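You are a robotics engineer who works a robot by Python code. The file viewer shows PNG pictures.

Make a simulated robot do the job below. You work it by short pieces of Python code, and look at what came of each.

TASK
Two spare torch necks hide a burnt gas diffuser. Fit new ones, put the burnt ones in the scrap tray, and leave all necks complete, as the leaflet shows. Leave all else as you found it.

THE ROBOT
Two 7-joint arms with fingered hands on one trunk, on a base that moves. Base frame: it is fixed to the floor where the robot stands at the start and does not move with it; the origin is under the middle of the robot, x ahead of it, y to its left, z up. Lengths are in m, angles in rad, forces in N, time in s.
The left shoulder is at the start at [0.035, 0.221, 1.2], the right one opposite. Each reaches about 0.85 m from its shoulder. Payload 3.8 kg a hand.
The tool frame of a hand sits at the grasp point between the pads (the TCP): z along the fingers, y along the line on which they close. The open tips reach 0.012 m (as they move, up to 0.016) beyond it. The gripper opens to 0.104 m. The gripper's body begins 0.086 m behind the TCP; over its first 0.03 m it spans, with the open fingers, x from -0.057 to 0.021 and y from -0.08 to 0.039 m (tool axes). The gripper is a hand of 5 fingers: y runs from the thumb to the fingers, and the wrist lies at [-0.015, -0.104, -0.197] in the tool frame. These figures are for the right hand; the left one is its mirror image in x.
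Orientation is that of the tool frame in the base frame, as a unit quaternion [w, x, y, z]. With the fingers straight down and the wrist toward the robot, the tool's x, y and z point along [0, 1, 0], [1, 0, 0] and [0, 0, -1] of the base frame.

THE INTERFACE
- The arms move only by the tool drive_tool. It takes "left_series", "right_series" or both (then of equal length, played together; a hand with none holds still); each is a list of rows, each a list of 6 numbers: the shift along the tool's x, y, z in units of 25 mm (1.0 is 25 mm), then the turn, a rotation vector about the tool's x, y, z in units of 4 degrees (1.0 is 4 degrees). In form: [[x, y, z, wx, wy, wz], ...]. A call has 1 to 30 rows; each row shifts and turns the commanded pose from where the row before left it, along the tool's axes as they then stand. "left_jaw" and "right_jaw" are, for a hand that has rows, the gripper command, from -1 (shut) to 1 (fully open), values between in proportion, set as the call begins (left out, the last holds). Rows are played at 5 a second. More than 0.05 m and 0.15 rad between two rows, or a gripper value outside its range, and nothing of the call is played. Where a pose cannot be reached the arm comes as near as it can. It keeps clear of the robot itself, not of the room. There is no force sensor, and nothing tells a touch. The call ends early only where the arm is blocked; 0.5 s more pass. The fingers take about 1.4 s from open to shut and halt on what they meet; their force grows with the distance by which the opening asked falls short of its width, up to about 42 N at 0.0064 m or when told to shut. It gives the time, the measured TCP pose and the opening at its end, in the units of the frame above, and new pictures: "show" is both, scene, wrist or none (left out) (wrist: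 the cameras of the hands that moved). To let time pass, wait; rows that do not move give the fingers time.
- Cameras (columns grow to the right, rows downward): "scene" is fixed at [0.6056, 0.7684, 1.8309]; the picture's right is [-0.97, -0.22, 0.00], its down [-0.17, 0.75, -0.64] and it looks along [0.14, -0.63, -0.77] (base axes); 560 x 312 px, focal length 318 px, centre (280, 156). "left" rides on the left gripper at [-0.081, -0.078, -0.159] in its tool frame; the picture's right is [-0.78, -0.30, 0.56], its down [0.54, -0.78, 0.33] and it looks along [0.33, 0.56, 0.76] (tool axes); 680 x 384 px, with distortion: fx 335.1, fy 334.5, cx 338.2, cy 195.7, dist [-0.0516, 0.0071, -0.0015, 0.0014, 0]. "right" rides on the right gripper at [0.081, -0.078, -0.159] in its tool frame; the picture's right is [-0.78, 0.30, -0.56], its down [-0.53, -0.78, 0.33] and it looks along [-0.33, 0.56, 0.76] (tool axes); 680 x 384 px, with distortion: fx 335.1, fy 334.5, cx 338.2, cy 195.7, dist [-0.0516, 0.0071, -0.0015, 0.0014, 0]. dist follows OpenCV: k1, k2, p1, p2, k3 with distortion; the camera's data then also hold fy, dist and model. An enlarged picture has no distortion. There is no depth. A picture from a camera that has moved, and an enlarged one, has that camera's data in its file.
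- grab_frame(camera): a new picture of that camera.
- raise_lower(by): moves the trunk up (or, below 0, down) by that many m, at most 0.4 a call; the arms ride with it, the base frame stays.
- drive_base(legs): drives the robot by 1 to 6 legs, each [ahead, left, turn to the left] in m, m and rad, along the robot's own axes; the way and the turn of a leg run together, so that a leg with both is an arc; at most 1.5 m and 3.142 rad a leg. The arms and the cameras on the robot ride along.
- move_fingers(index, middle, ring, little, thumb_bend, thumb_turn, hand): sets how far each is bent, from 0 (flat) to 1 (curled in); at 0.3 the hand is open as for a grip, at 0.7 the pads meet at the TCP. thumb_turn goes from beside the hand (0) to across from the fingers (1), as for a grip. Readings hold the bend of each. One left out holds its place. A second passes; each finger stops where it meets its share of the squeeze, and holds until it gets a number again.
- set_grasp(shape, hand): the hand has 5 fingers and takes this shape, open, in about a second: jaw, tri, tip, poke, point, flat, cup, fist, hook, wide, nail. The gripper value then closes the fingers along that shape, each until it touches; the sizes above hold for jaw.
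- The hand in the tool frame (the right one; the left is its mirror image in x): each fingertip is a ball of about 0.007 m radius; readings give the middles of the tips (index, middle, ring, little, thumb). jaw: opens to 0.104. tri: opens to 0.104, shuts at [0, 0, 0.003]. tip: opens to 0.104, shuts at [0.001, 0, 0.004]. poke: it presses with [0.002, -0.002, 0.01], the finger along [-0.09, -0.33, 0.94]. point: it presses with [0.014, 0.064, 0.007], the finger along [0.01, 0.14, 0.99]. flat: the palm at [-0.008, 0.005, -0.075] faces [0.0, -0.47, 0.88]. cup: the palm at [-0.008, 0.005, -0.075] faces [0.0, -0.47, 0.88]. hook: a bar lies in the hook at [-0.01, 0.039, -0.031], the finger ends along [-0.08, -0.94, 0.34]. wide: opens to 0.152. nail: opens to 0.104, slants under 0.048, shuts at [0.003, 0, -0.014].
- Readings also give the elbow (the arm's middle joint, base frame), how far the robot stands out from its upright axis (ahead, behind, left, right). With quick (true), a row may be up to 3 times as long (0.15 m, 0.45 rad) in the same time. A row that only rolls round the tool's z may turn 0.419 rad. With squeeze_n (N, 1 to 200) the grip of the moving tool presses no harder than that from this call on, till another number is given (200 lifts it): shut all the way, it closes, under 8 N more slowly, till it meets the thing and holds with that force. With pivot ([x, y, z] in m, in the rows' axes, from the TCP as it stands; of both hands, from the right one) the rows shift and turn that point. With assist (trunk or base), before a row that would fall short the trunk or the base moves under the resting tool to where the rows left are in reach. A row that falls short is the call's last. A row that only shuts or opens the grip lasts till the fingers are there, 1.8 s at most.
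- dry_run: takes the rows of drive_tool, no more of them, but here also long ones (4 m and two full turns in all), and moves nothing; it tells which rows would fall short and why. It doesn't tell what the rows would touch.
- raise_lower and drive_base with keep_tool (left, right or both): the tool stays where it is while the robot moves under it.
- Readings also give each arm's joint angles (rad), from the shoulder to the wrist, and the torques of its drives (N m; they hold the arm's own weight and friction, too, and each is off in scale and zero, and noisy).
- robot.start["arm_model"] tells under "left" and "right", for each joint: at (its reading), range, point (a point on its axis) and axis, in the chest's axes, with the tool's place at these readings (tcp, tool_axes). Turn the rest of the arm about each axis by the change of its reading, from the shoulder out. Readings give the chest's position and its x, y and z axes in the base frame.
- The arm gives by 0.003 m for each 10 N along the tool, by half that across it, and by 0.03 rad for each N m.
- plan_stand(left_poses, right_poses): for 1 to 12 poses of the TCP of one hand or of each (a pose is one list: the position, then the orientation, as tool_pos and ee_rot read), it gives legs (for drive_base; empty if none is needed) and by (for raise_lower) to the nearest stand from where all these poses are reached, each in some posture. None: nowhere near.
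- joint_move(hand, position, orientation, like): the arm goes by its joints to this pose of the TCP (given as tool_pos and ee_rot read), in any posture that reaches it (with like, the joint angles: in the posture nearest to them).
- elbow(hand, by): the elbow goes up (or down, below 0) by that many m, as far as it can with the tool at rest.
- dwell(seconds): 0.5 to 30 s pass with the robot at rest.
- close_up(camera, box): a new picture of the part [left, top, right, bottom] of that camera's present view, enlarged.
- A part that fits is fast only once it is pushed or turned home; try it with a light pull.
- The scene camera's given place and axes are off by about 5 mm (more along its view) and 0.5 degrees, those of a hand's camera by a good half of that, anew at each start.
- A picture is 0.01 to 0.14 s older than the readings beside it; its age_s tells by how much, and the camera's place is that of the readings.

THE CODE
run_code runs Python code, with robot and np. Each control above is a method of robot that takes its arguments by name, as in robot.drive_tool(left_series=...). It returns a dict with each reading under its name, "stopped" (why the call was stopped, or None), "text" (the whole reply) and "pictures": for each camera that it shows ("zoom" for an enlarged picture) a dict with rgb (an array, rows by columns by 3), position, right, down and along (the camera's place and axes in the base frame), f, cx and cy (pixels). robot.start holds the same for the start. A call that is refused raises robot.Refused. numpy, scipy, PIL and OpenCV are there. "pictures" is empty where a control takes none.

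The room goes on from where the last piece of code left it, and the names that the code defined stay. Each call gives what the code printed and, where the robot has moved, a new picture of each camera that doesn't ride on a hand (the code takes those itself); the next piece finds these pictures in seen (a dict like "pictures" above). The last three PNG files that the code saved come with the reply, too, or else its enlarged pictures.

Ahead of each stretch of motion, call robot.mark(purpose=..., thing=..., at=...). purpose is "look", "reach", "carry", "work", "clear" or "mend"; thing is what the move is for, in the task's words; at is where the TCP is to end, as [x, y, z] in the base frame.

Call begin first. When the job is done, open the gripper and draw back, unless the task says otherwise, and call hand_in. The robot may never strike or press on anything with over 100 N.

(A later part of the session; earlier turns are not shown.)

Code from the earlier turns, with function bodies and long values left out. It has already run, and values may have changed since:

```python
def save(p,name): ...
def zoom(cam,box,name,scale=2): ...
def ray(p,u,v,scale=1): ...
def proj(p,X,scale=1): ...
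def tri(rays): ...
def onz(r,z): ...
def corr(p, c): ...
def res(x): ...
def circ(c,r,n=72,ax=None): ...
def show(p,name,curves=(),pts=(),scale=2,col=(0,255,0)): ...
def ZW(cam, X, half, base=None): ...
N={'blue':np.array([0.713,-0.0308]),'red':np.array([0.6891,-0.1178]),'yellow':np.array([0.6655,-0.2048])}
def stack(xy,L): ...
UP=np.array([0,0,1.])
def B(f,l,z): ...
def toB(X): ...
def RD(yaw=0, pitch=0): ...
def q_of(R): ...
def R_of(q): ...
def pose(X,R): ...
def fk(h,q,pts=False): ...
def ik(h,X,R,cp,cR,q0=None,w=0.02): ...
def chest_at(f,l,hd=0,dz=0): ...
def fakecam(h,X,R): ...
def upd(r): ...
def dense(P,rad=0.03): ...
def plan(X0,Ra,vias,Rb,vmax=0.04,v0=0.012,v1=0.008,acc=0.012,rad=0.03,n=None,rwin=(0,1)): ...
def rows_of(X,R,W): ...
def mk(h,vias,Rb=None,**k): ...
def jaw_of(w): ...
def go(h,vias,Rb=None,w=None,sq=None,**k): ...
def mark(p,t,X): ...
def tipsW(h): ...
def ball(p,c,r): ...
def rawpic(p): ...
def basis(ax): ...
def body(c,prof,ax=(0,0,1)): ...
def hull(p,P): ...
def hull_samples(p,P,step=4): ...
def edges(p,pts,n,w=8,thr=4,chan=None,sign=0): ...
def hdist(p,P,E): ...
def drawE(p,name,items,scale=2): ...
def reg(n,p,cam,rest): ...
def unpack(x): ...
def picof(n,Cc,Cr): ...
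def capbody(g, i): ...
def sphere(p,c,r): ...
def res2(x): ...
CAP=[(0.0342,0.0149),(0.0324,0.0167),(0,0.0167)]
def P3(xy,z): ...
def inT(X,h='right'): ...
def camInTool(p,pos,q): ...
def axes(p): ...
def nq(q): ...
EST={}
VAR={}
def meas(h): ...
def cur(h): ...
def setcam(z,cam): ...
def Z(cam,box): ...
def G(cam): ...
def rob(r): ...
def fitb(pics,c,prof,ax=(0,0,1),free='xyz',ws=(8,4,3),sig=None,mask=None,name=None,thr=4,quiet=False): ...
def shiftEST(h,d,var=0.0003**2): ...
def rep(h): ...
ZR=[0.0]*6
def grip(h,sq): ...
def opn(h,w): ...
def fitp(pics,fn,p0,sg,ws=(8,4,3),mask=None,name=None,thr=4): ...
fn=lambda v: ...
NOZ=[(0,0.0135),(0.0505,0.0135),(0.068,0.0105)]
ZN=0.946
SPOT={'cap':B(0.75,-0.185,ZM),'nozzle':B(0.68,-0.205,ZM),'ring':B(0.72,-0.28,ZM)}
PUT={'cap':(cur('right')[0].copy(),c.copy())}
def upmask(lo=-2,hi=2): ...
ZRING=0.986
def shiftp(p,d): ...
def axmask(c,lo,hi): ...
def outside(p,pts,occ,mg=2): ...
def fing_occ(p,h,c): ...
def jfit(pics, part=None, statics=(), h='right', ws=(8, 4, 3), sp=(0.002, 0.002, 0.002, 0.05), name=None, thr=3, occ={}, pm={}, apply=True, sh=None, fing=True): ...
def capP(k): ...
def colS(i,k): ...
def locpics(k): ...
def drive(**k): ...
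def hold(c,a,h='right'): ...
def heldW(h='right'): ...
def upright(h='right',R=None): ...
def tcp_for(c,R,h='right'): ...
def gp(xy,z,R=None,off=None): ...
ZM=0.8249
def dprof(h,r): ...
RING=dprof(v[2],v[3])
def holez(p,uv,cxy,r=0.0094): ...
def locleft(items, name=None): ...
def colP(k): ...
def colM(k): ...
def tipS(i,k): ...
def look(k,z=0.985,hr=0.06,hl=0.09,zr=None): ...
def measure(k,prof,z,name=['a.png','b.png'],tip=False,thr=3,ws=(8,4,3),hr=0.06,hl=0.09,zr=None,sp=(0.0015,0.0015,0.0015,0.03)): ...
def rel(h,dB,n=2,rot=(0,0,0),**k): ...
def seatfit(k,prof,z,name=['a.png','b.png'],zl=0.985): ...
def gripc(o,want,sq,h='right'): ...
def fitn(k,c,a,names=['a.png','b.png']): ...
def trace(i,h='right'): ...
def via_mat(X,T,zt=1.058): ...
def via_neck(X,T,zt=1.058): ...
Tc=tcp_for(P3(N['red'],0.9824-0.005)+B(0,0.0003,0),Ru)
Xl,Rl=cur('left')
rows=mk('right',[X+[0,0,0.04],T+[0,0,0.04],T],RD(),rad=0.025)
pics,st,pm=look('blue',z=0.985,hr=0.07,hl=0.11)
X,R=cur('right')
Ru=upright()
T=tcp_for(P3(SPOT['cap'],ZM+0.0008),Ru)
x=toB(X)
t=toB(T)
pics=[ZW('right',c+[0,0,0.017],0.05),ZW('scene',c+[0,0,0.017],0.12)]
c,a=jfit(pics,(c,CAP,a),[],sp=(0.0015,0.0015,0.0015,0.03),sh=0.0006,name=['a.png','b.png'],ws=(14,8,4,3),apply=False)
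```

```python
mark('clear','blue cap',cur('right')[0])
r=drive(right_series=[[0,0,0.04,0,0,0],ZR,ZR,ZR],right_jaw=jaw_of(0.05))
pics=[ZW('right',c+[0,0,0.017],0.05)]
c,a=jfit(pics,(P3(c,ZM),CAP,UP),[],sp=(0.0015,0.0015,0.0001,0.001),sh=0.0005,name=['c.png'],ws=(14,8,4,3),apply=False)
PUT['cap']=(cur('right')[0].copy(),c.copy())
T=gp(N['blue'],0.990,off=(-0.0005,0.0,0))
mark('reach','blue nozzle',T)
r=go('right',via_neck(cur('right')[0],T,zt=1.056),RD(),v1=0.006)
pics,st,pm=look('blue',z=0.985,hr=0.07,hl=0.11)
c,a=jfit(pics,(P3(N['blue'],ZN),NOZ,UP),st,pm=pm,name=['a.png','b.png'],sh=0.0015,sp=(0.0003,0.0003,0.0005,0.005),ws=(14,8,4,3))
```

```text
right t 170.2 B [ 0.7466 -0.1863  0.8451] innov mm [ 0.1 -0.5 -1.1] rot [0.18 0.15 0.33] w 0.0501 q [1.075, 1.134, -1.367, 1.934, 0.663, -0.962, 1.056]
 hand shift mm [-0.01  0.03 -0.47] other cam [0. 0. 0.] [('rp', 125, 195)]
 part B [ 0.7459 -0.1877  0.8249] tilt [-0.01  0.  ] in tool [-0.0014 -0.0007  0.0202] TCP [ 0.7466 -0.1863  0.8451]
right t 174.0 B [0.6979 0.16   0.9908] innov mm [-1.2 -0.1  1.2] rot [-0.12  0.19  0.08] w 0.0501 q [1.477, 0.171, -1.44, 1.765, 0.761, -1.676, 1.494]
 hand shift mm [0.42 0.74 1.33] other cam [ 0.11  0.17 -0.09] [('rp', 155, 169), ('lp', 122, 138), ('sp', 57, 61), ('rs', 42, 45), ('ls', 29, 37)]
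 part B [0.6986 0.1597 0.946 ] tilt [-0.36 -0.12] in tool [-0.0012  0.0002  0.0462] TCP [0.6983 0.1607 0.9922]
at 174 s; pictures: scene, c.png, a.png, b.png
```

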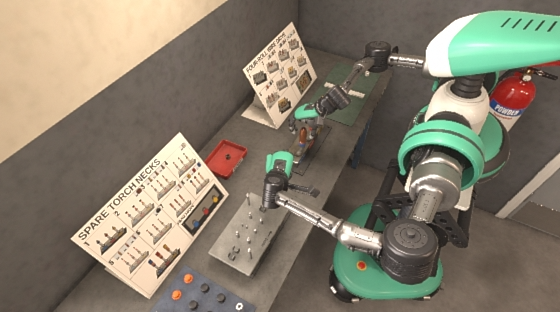

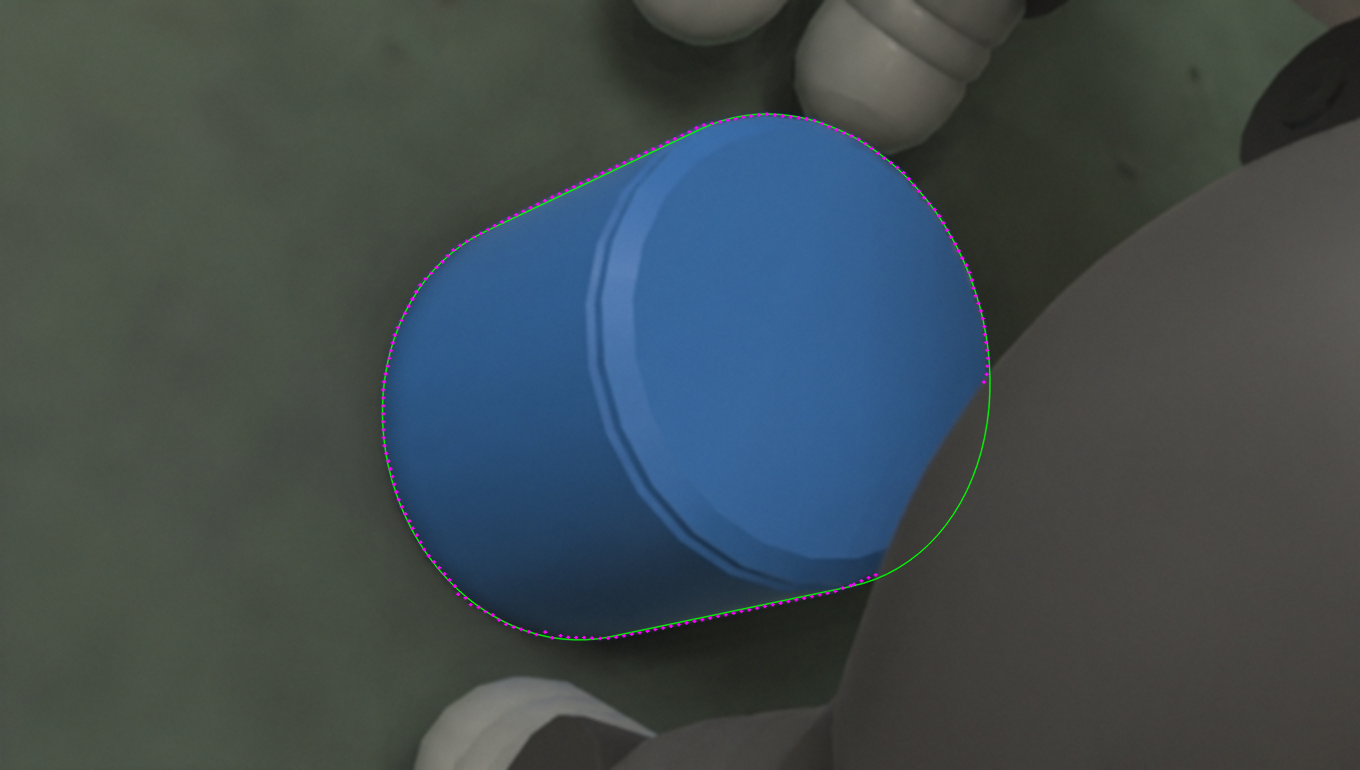

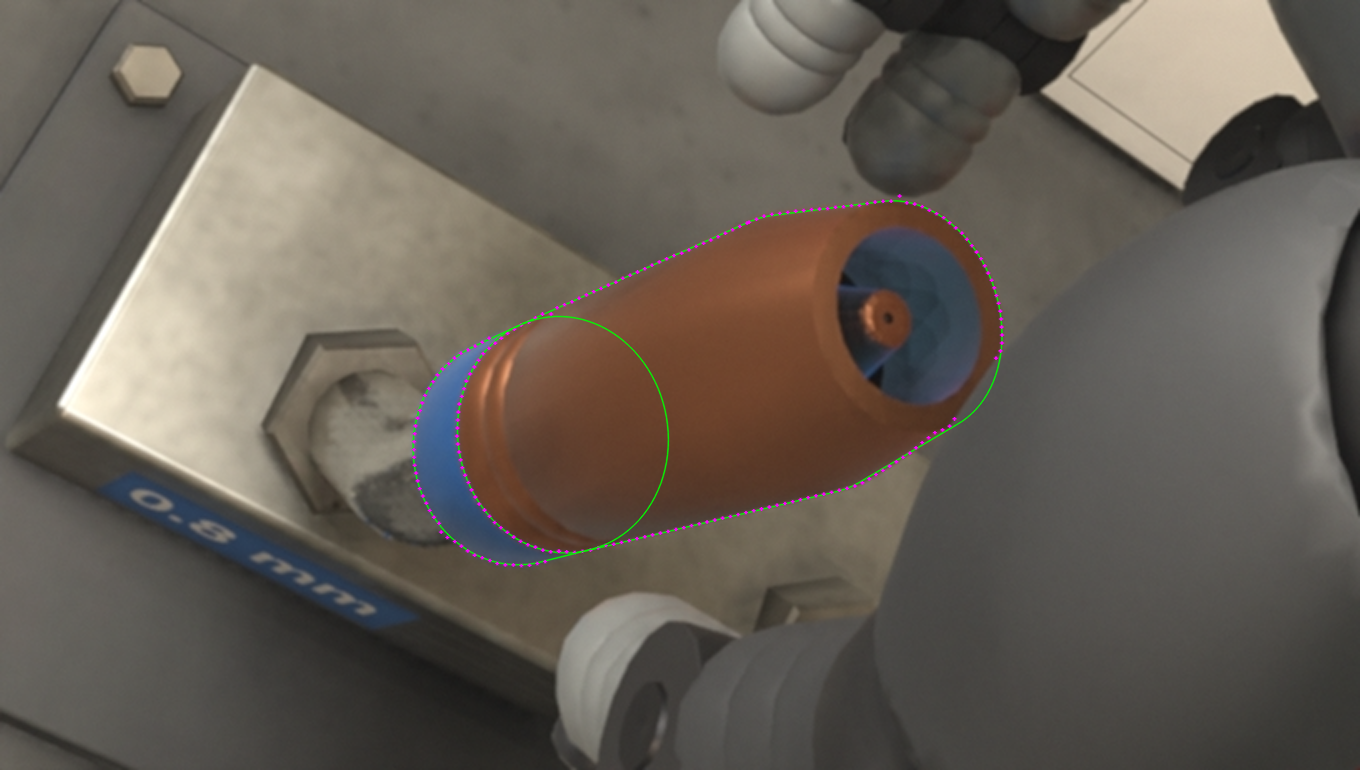

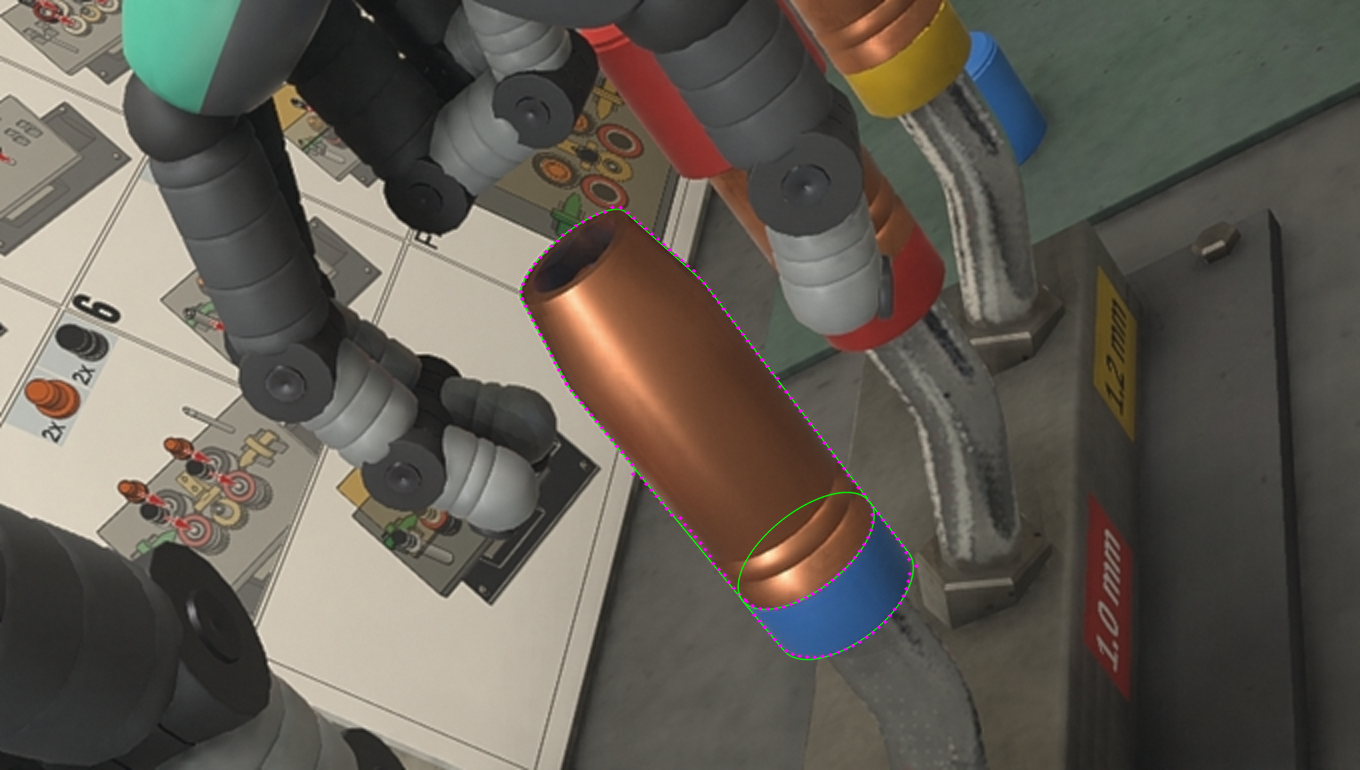

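```python
mark('reach','blue nozzle',cur('right')[0])
gripc(inT(c),(-0.0005,0.0,0.0445),25)
pics,st,pm=look('blue',z=0.985,hr=0.07,hl=0.11)
c,a=jfit(pics,(c,NOZ,a),st,pm=pm,name=None,sh=0.0007,sp=(0.0003,0.0003,0.0003,0.01),ws=(8,4,3)); hold(c,a)
X,R=cur('right'); T=X+[0,0,0.082]
mark('work','blue nozzle',T)
r=go('right',[T],R,vmax=0.012,v0=0.003,v1=0.008,acc=0.0012)
print(np.array(r['right_fingertips'])[[0,1,4]].tolist())
c,a=measure('blue',NOZ,1.01,hr=0.08,hl=0.14,zr=1.0,ws=(16,8,4,3),sp=(0.002,0.002,0.003,0.05))
```

```text
right t 175.5 B [0.6986 0.1598 0.9903] innov mm [ 0.4 -0.8 -0.6] rot [-0.12  0.2   0.08] w 0.0202 q [1.473, 0.175, -1.44, 1.765, 0.757, -1.67, 1.494]
[[0.009, 0.0158, 0.0047], [-0.0086, 0.0148, 0.005], [0.0002, -0.0217, 0.003]]
 hand shift mm [ 0.54 -0.08  0.1 ] other cam [-0.03  0.01  0.  ] [('rp', 112, 121), ('lp', 96, 115), ('sp', 46, 51), ('rs', 43, 44), ('ls', 30, 37)]
 part B [0.6986 0.1597 0.9461] tilt [-0.4   0.05] in tool [-0.0002 -0.0007  0.0444] TCP [0.6991 0.1597 0.9904]
right t 178.2 B [0.6983 0.1591 1.0713] innov mm [-1.4 -1.1 -1.9] rot [-0.12  0.19  0.08] w 0.0162 q [1.642, 0.161, -1.37, 1.745, 0.932, -1.737, 1.464]
[[0.008, 0.013, 0.0035], [-0.0121, 0.0142, 0.0052], [0.0008, -0.0182, 0.0033]]
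 hand shift mm [ 0.45  0.24 -0.65] other cam [0.09 0.03 0.06] [('rp', 95, 102), ('lp', 76, 90), ('sp', 39, 48), ('rs', 48, 52), ('ls', 27, 32)]
 part B [0.698  0.1564 1.0262] tilt [0.96 0.94] in tool [-0.0031 -0.0008  0.0444] TCP [0.6987 0.1593 1.0706]
 err mm [-0.67 -3.16] z 1.0262
at 178 s; pictures: scene, a.png, b.png
```

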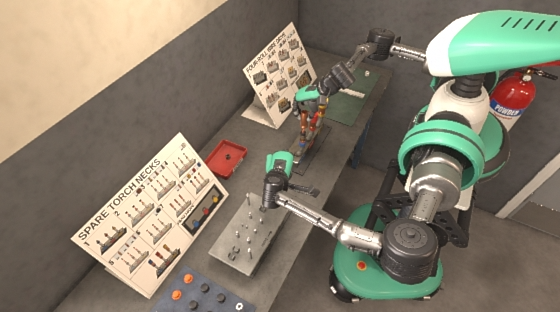

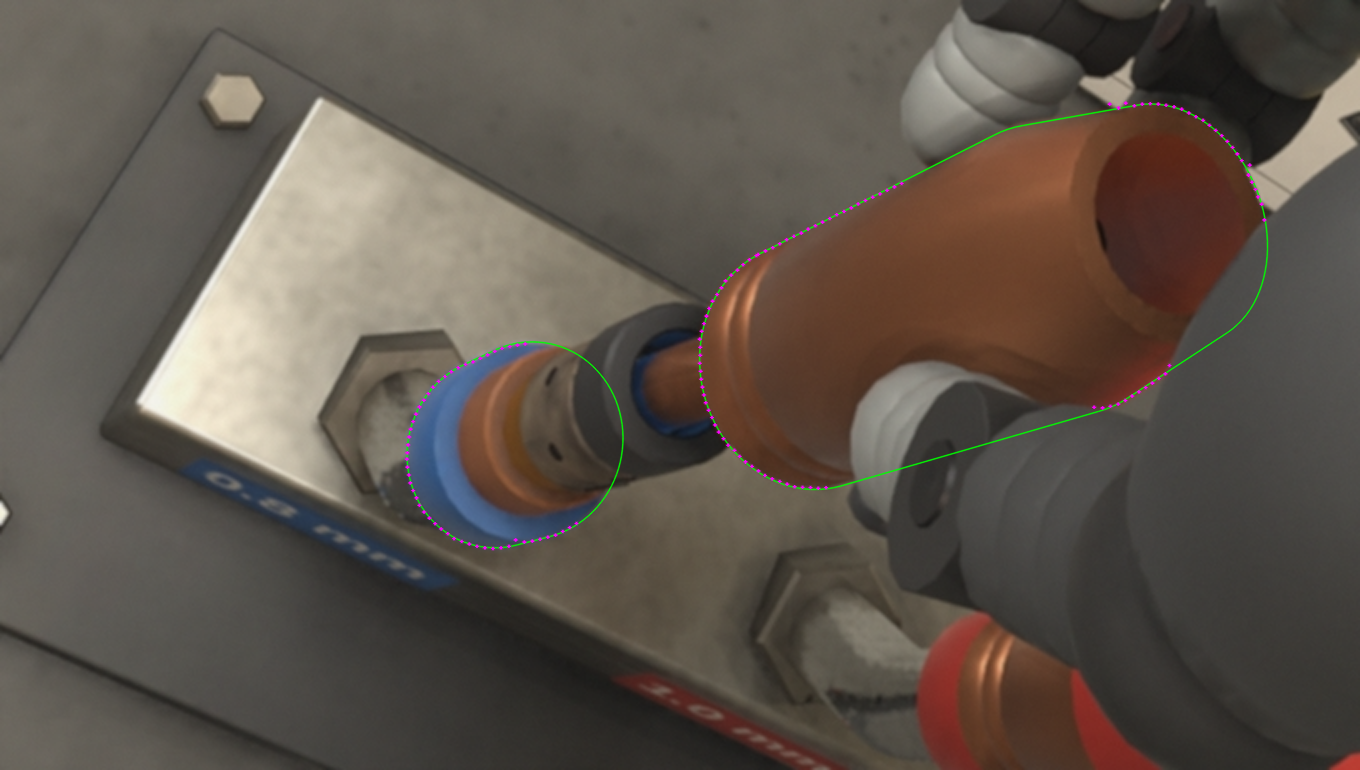

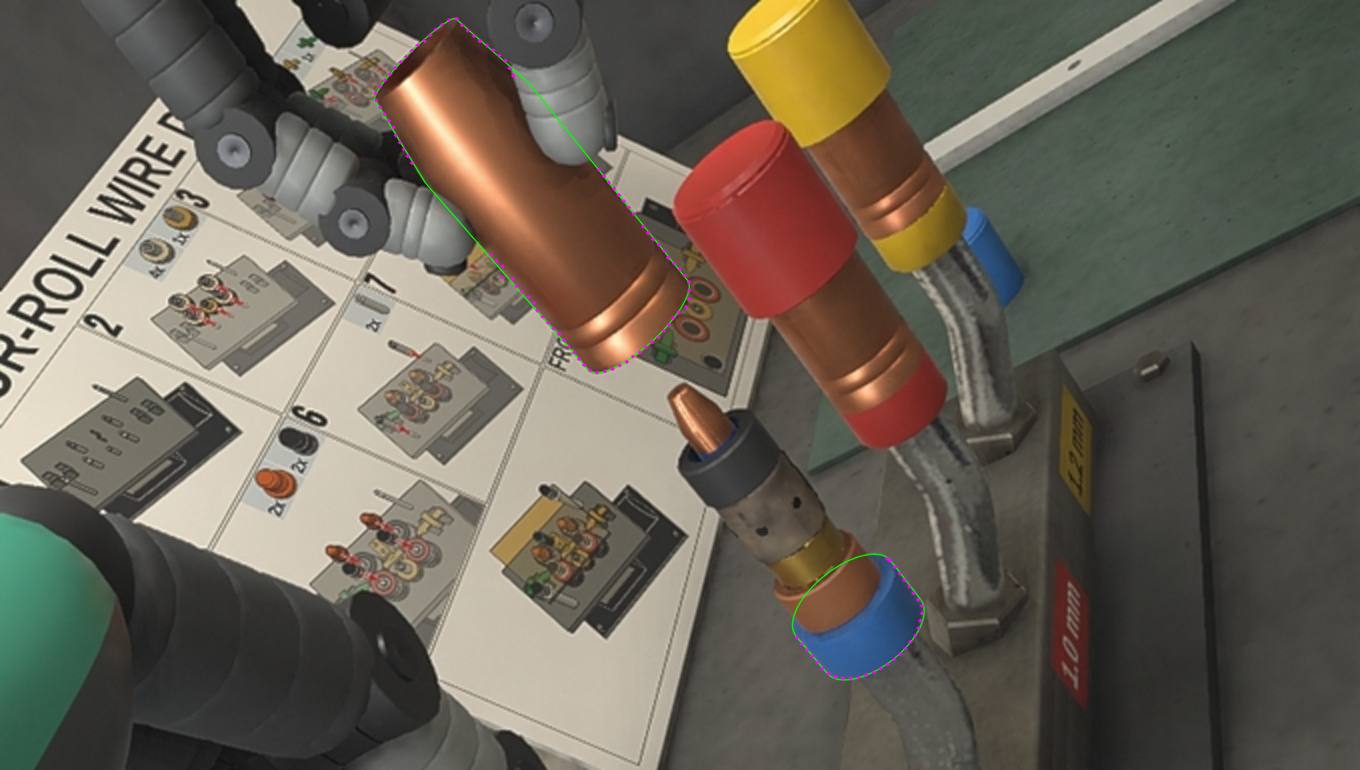

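```python
X,R=cur('right'); Ru=upright()
T=tcp_for(P3(SPOT['nozzle'],ZM+0.001),Ru); x=toB(X); t=toB(T)
mark('carry','blue nozzle',T)
r=go('right',[B(x[0],x[1]-0.012,1.09),B(0.692,-0.06,1.088),B(0.684,t[1]+0.02,1.075),B(t[0],t[1],0.97),T],Ru,sq=14,v0=0.01,v1=0.004,acc=0.01,rad=0.025)
print(np.array(r['right_fingertips'])[[0,1,4]].tolist())
c,a=heldW()
pics=[ZW('right',c+[0,0,0.034],0.07),ZW('scene',c+[0,0,0.034],0.12)]
c,a=jfit(pics,(c,NOZ,a),[],sp=(0.0015,0.0015,0.0015,0.03),sh=0.0006,name=['a.png','b.png'],ws=(14,8,4,3),apply=False)
```

```text
right t 182.0 B [ 0.6816 -0.2028  0.8709] innov mm [ 2.4 -0.1  0.7] rot [-0.91  0.87 -0.08] w 0.0176 q [1.108, 1.382, -1.435, 2.211, 0.628, -0.93, 1.147]
[[0.0086, 0.0127, 0.0037], [-0.0087, 0.0142, 0.0037], [-0.0009, -0.0203, 0.003]]
 hand shift mm [ 0.    0.5  -0.44] other cam [0. 0. 0.] [('rp', 82, 111), ('sp', 66, 75)]
 part B [ 0.681  -0.2051  0.8256] tilt [-0.46  2.5 ] in tool [-0.0029 -0.0014  0.0452] TCP [ 0.6816 -0.2028  0.8709]
at 182 s; pictures: scene, a.png, b.png
```

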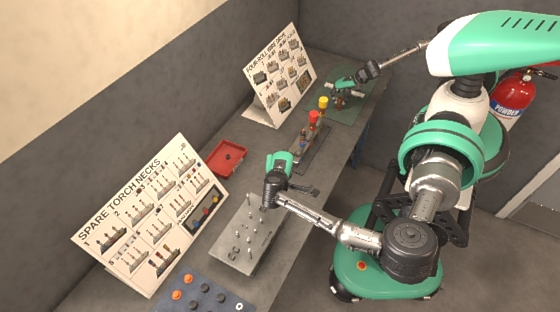

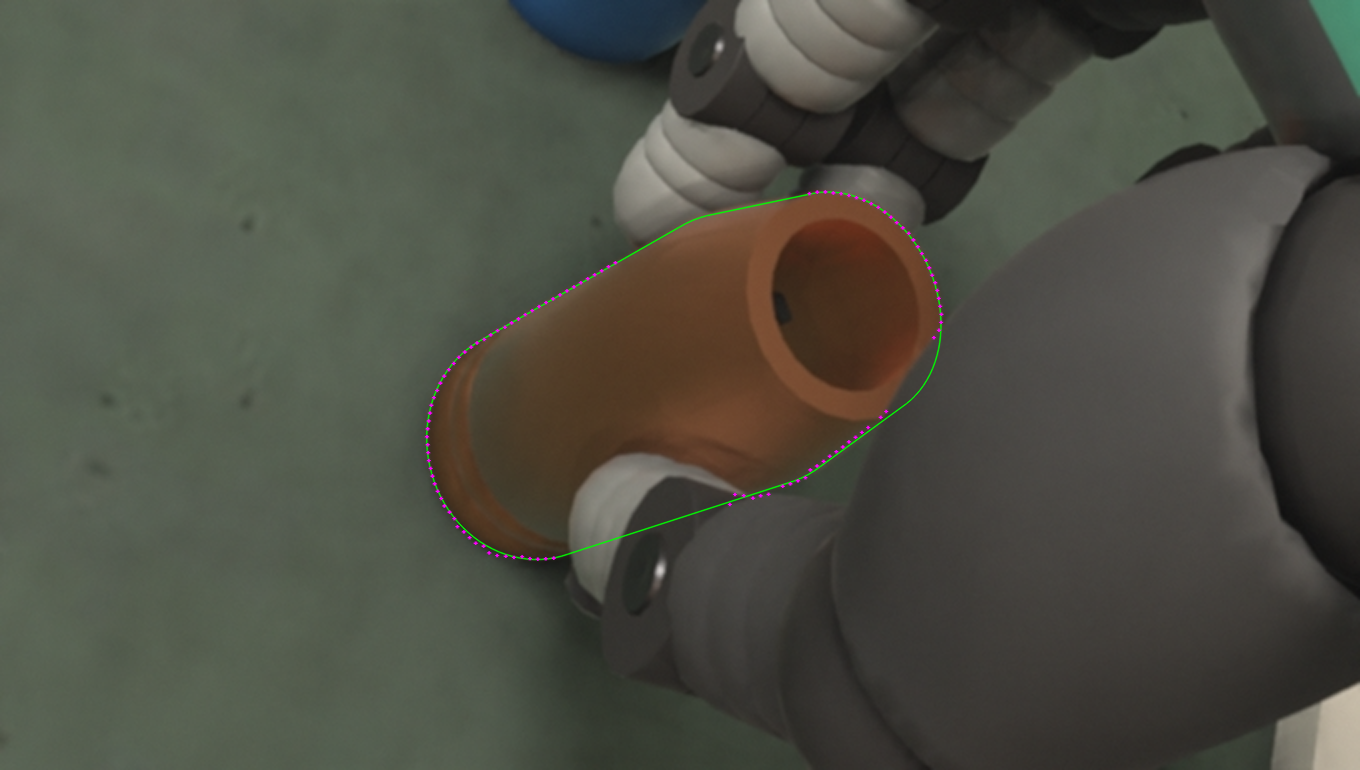

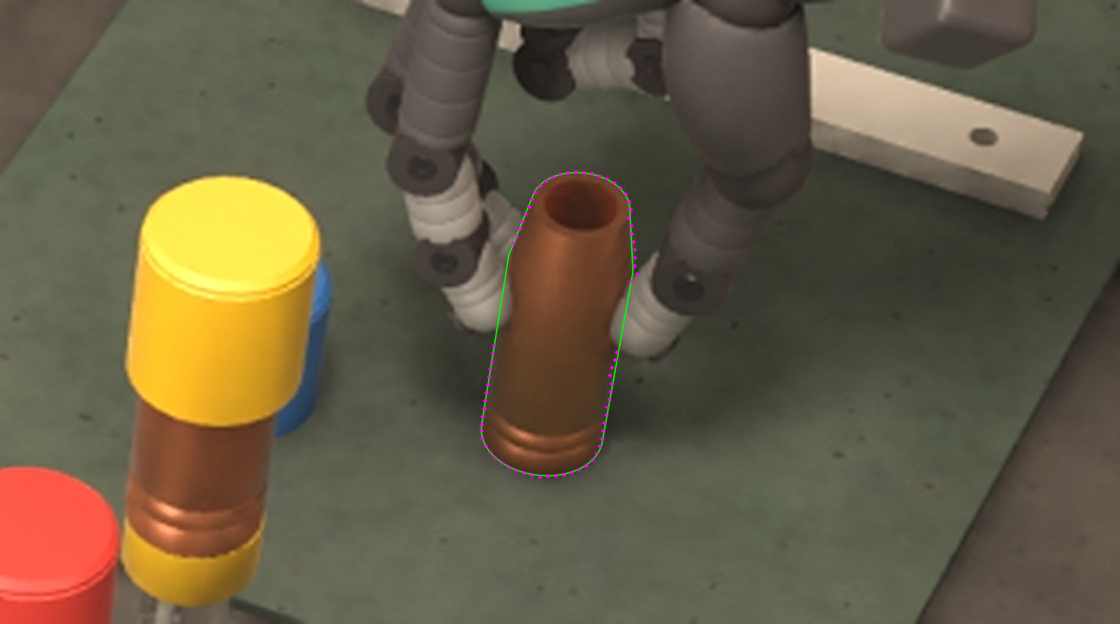

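```python
mark('clear','blue nozzle',cur('right')[0])
R=cur('right')[1]; d=R.T@B(0,-0.0012,-0.0008)/0.025
r=drive(right_series=[[float(v) for v in d]+[0,0,0],ZR,ZR,ZR],right_jaw=jaw_of(0.044))
pics=[ZW('right',c+[0,0,0.034],0.07),ZW('scene',c+[0,0,0.034],0.12)]
c,a=jfit(pics,(P3(c,ZM),NOZ,UP),[],sp=(0.0015,0.0015,0.0001,0.002),sh=0.0005,name=['c.png',None],ws=(14,8,4,3),apply=False)
PUT['nozzle']=(cur('right')[0].copy(),c.copy())
assert np.abs(inT(c)[:2]).max()<0.005
T=gp(N['blue'],0.9962,off=(-0.0005,0.0,0))
mark('reach','black ring',T)
X=cur('right')[0]; x=toB(X); t=toB(T)
r=go('right',[B(x[0],x[1],0.98),B(0.686,x[1]+0.04,1.05),B(0.698,-0.04,1.058),B(t[0],t[1],1.056),T],RD(),v1=0.005)
pics,st,pm=look('blue',z=0.985,hr=0.06,hl=0.09)
c,a=jfit(pics,(P3(N['blue'],ZRING),RING,UP),st+[tipS(0,'blue'),tipS(1,'blue')],pm=pm,name=['a.png','b.png'],sh=0.0015,sp=(0.0006,0.0006,0.0005,0.005),ws=(14,8,4,3),thr=1.5)
```

```text
right t 183.3 B [ 0.6815 -0.2039  0.8701] innov mm [-0.3  0.3  0.1] rot [-0.91  0.89 -0.07] w 0.0414 q [1.107, 1.384, -1.435, 2.211, 0.627, -0.929, 1.148]
 hand shift mm [-0.29  1.32 -0.41] other cam [0. 0. 0.] [('rp', 129, 156), ('sp', 83, 98)]
 part B [ 0.6802 -0.2044  0.8248] tilt [-0.03  0.13] in tool [-0.0012 -0.002   0.0452] TCP [ 0.6815 -0.2039  0.8701]
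right t 187.2 B [0.6984 0.1605 0.9975] innov mm [-0.5  0.7  1.9] rot [-0.2   0.38 -0.  ] w 0.043 q [1.515, 0.176, -1.452, 1.77, 0.796, -1.665, 1.51]
 hand shift mm [0.05 0.48 1.76] other cam [0.2  0.07 0.16] [('rp', 89, 95), ('lp', 52, 58), ('sp', 24, 26), ('rs', 71, 72), ('ls', 38, 52), ('rs', 11, 14), ('ls', 25, 25)]
 part B [0.6992 0.1595 0.9854] tilt [0.04 0.07] in tool [-0.0016  0.0007  0.0139] TCP [0.6984 0.161  0.9993]
at 187 s; pictures: scene, c.png, a.png, b.png
```

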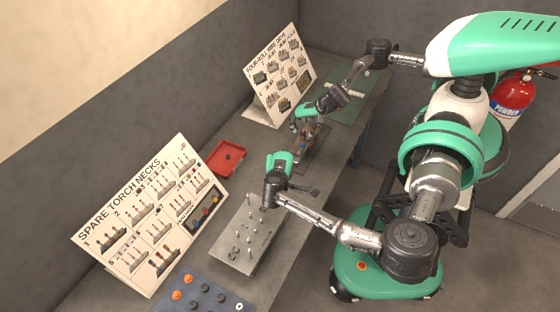

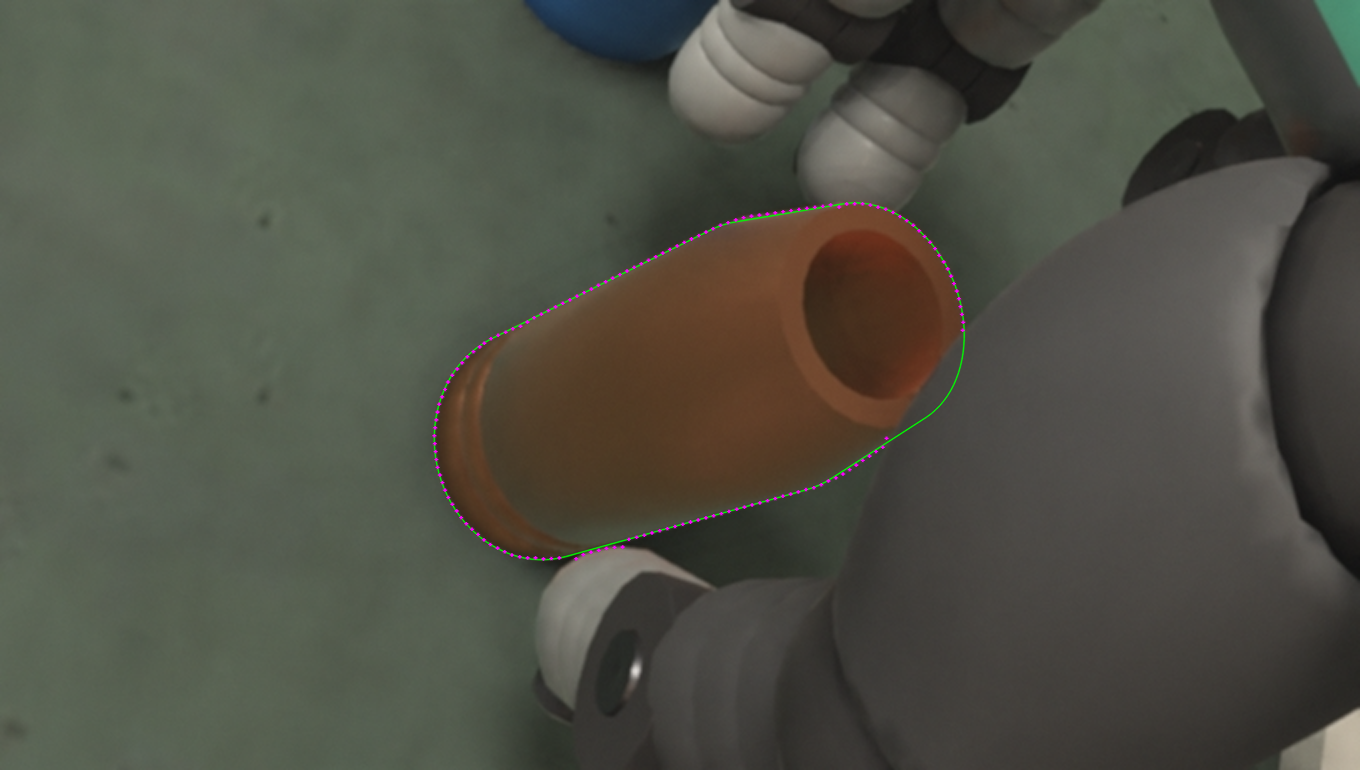

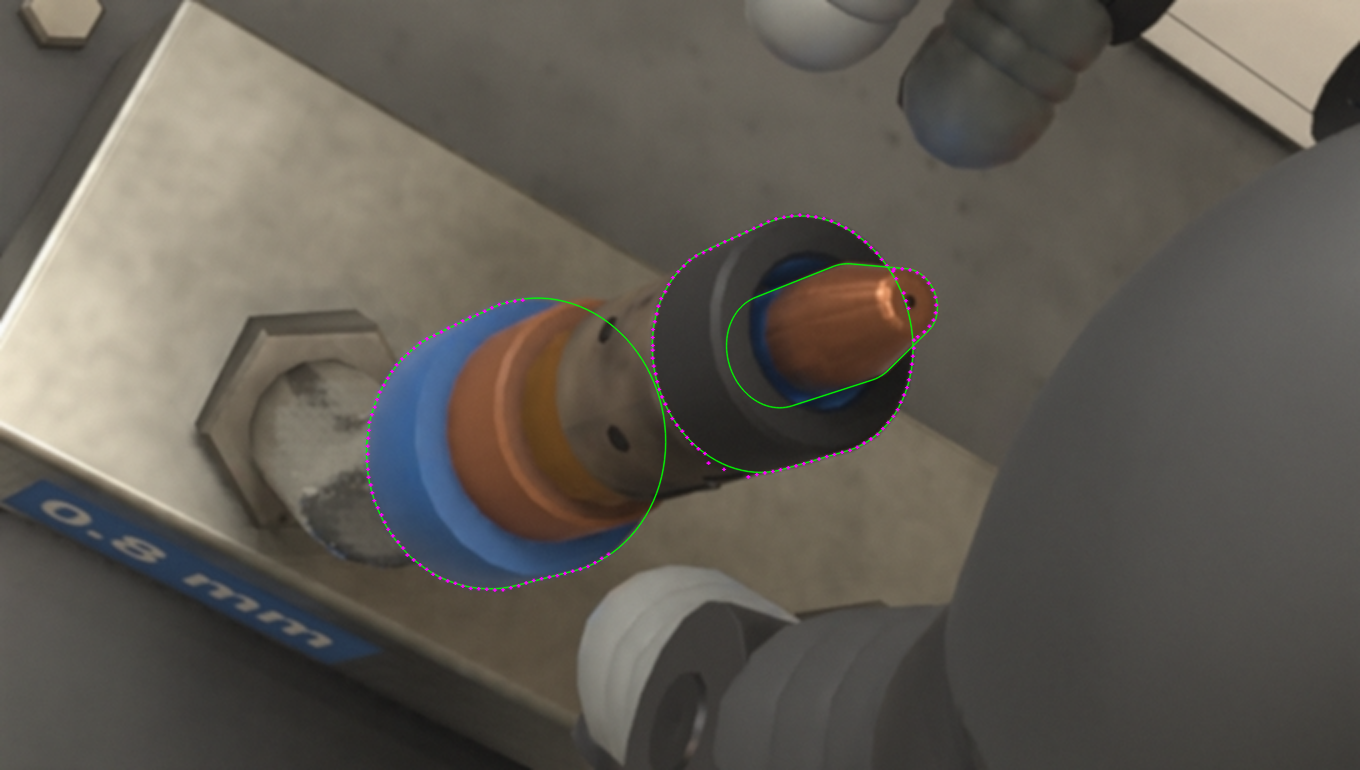

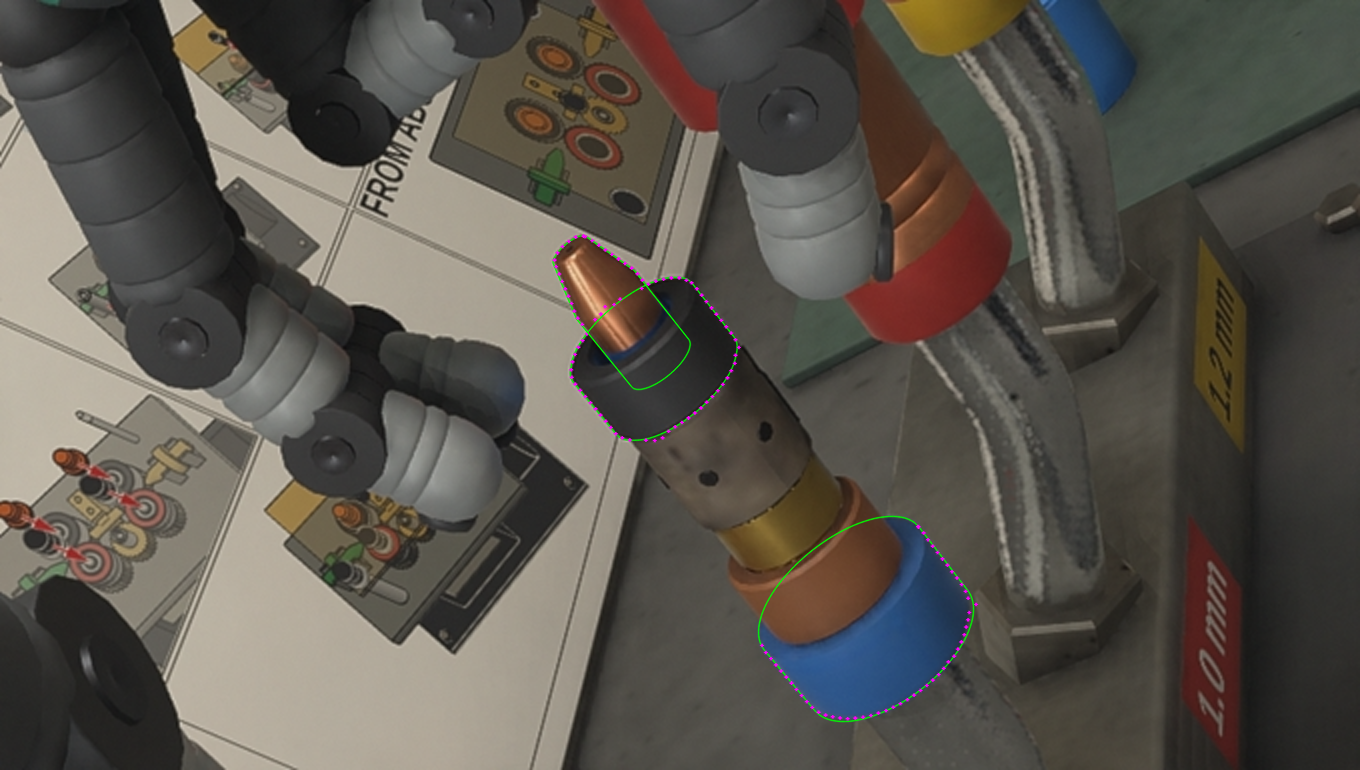

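```python
X,R=cur('right'); T=c-R@np.array([-0.0005,0.0,0.0106])
mark('reach','black ring',T)
r=go('right',[T],R,n=1)
r=grip('right',11)
pics,st,pm=look('blue',z=0.985,hr=0.06,hl=0.09)
c,a=jfit(pics,(c,RING,a),st+[tipS(0,'blue'),tipS(1,'blue')],pm=pm,name=['c.png',None],sh=0.001,sp=(0.0006,0.0006,0.0003,0.01),ws=(8,4,3),thr=1.5); hold(c,a)
X,R=cur('right'); T=X+[0,0,0.038]
mark('carry','black ring',T)
r=go('right',[T],R,vmax=0.01,v0=0.004,v1=0.008,acc=0.002)
c,a=measure('blue',RING,1.0,hr=0.07,hl=0.10,zr=0.995,thr=1.5,ws=(12,6,4,3),tip=True)
```

```text
right t 187.7 B [0.6989 0.1596 0.9955] innov mm [-0.8 -1.1 -1.8] rot [-0.18  0.37 -0.  ] w 0.043 q [1.508, 0.182, -1.457, 1.773, 0.789, -1.66, 1.511]
right t 189.4 B [0.6987 0.1594 0.9952] innov mm [-0.8 -0.8 -1.2] rot [-0.17  0.37 -0.  ] w 0.01 q [1.51, 0.182, -1.457, 1.773, 0.791, -1.66, 1.511]
[[0.0091, 0.0109, 0.004], [-0.0092, 0.0117, 0.0046], [-0.0005, -0.0149, 0.0022]]
 hand shift mm [-0.11  0.11  0.68] other cam [0.12 0.07 0.01] [('rp', 34, 57), ('lp', 23, 30), ('sp', 10, 13), ('rs', 73, 73), ('ls', 39, 52), ('rs', 11, 13), ('ls', 21, 25)]
 part B [0.6993 0.1591 0.9854] tilt [-0.13  0.4 ] in tool [-0.0004  0.0007  0.0105] TCP [0.6986 0.1595 0.9959]
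right t 190.9 B [0.6984 0.1589 1.0328] innov mm [-0.6 -1.7 -2.9] rot [-0.16  0.37  0.01] w 0.01 q [1.553, 0.171, -1.393, 1.768, 0.841, -1.714, 1.477]
 hand shift mm [ 0.65  0.39 -0.2 ] other cam [0.16 0.11 0.01] [('rp', 47, 53), ('lp', 25, 27), ('sp', 14, 14), ('rs', 57, 58), ('ls', 35, 45), ('rs', 17, 24), ('ls', 36, 38)]
 part B [0.7    0.1589 1.0223] tilt [1.03 0.06] in tool [-0.0004  0.001   0.0102] TCP [0.699  0.1593 1.0326]
 err mm [ 1.33 -0.64] z 1.0223
at 191 s; pictures: scene, c.png, a.png, b.png
```

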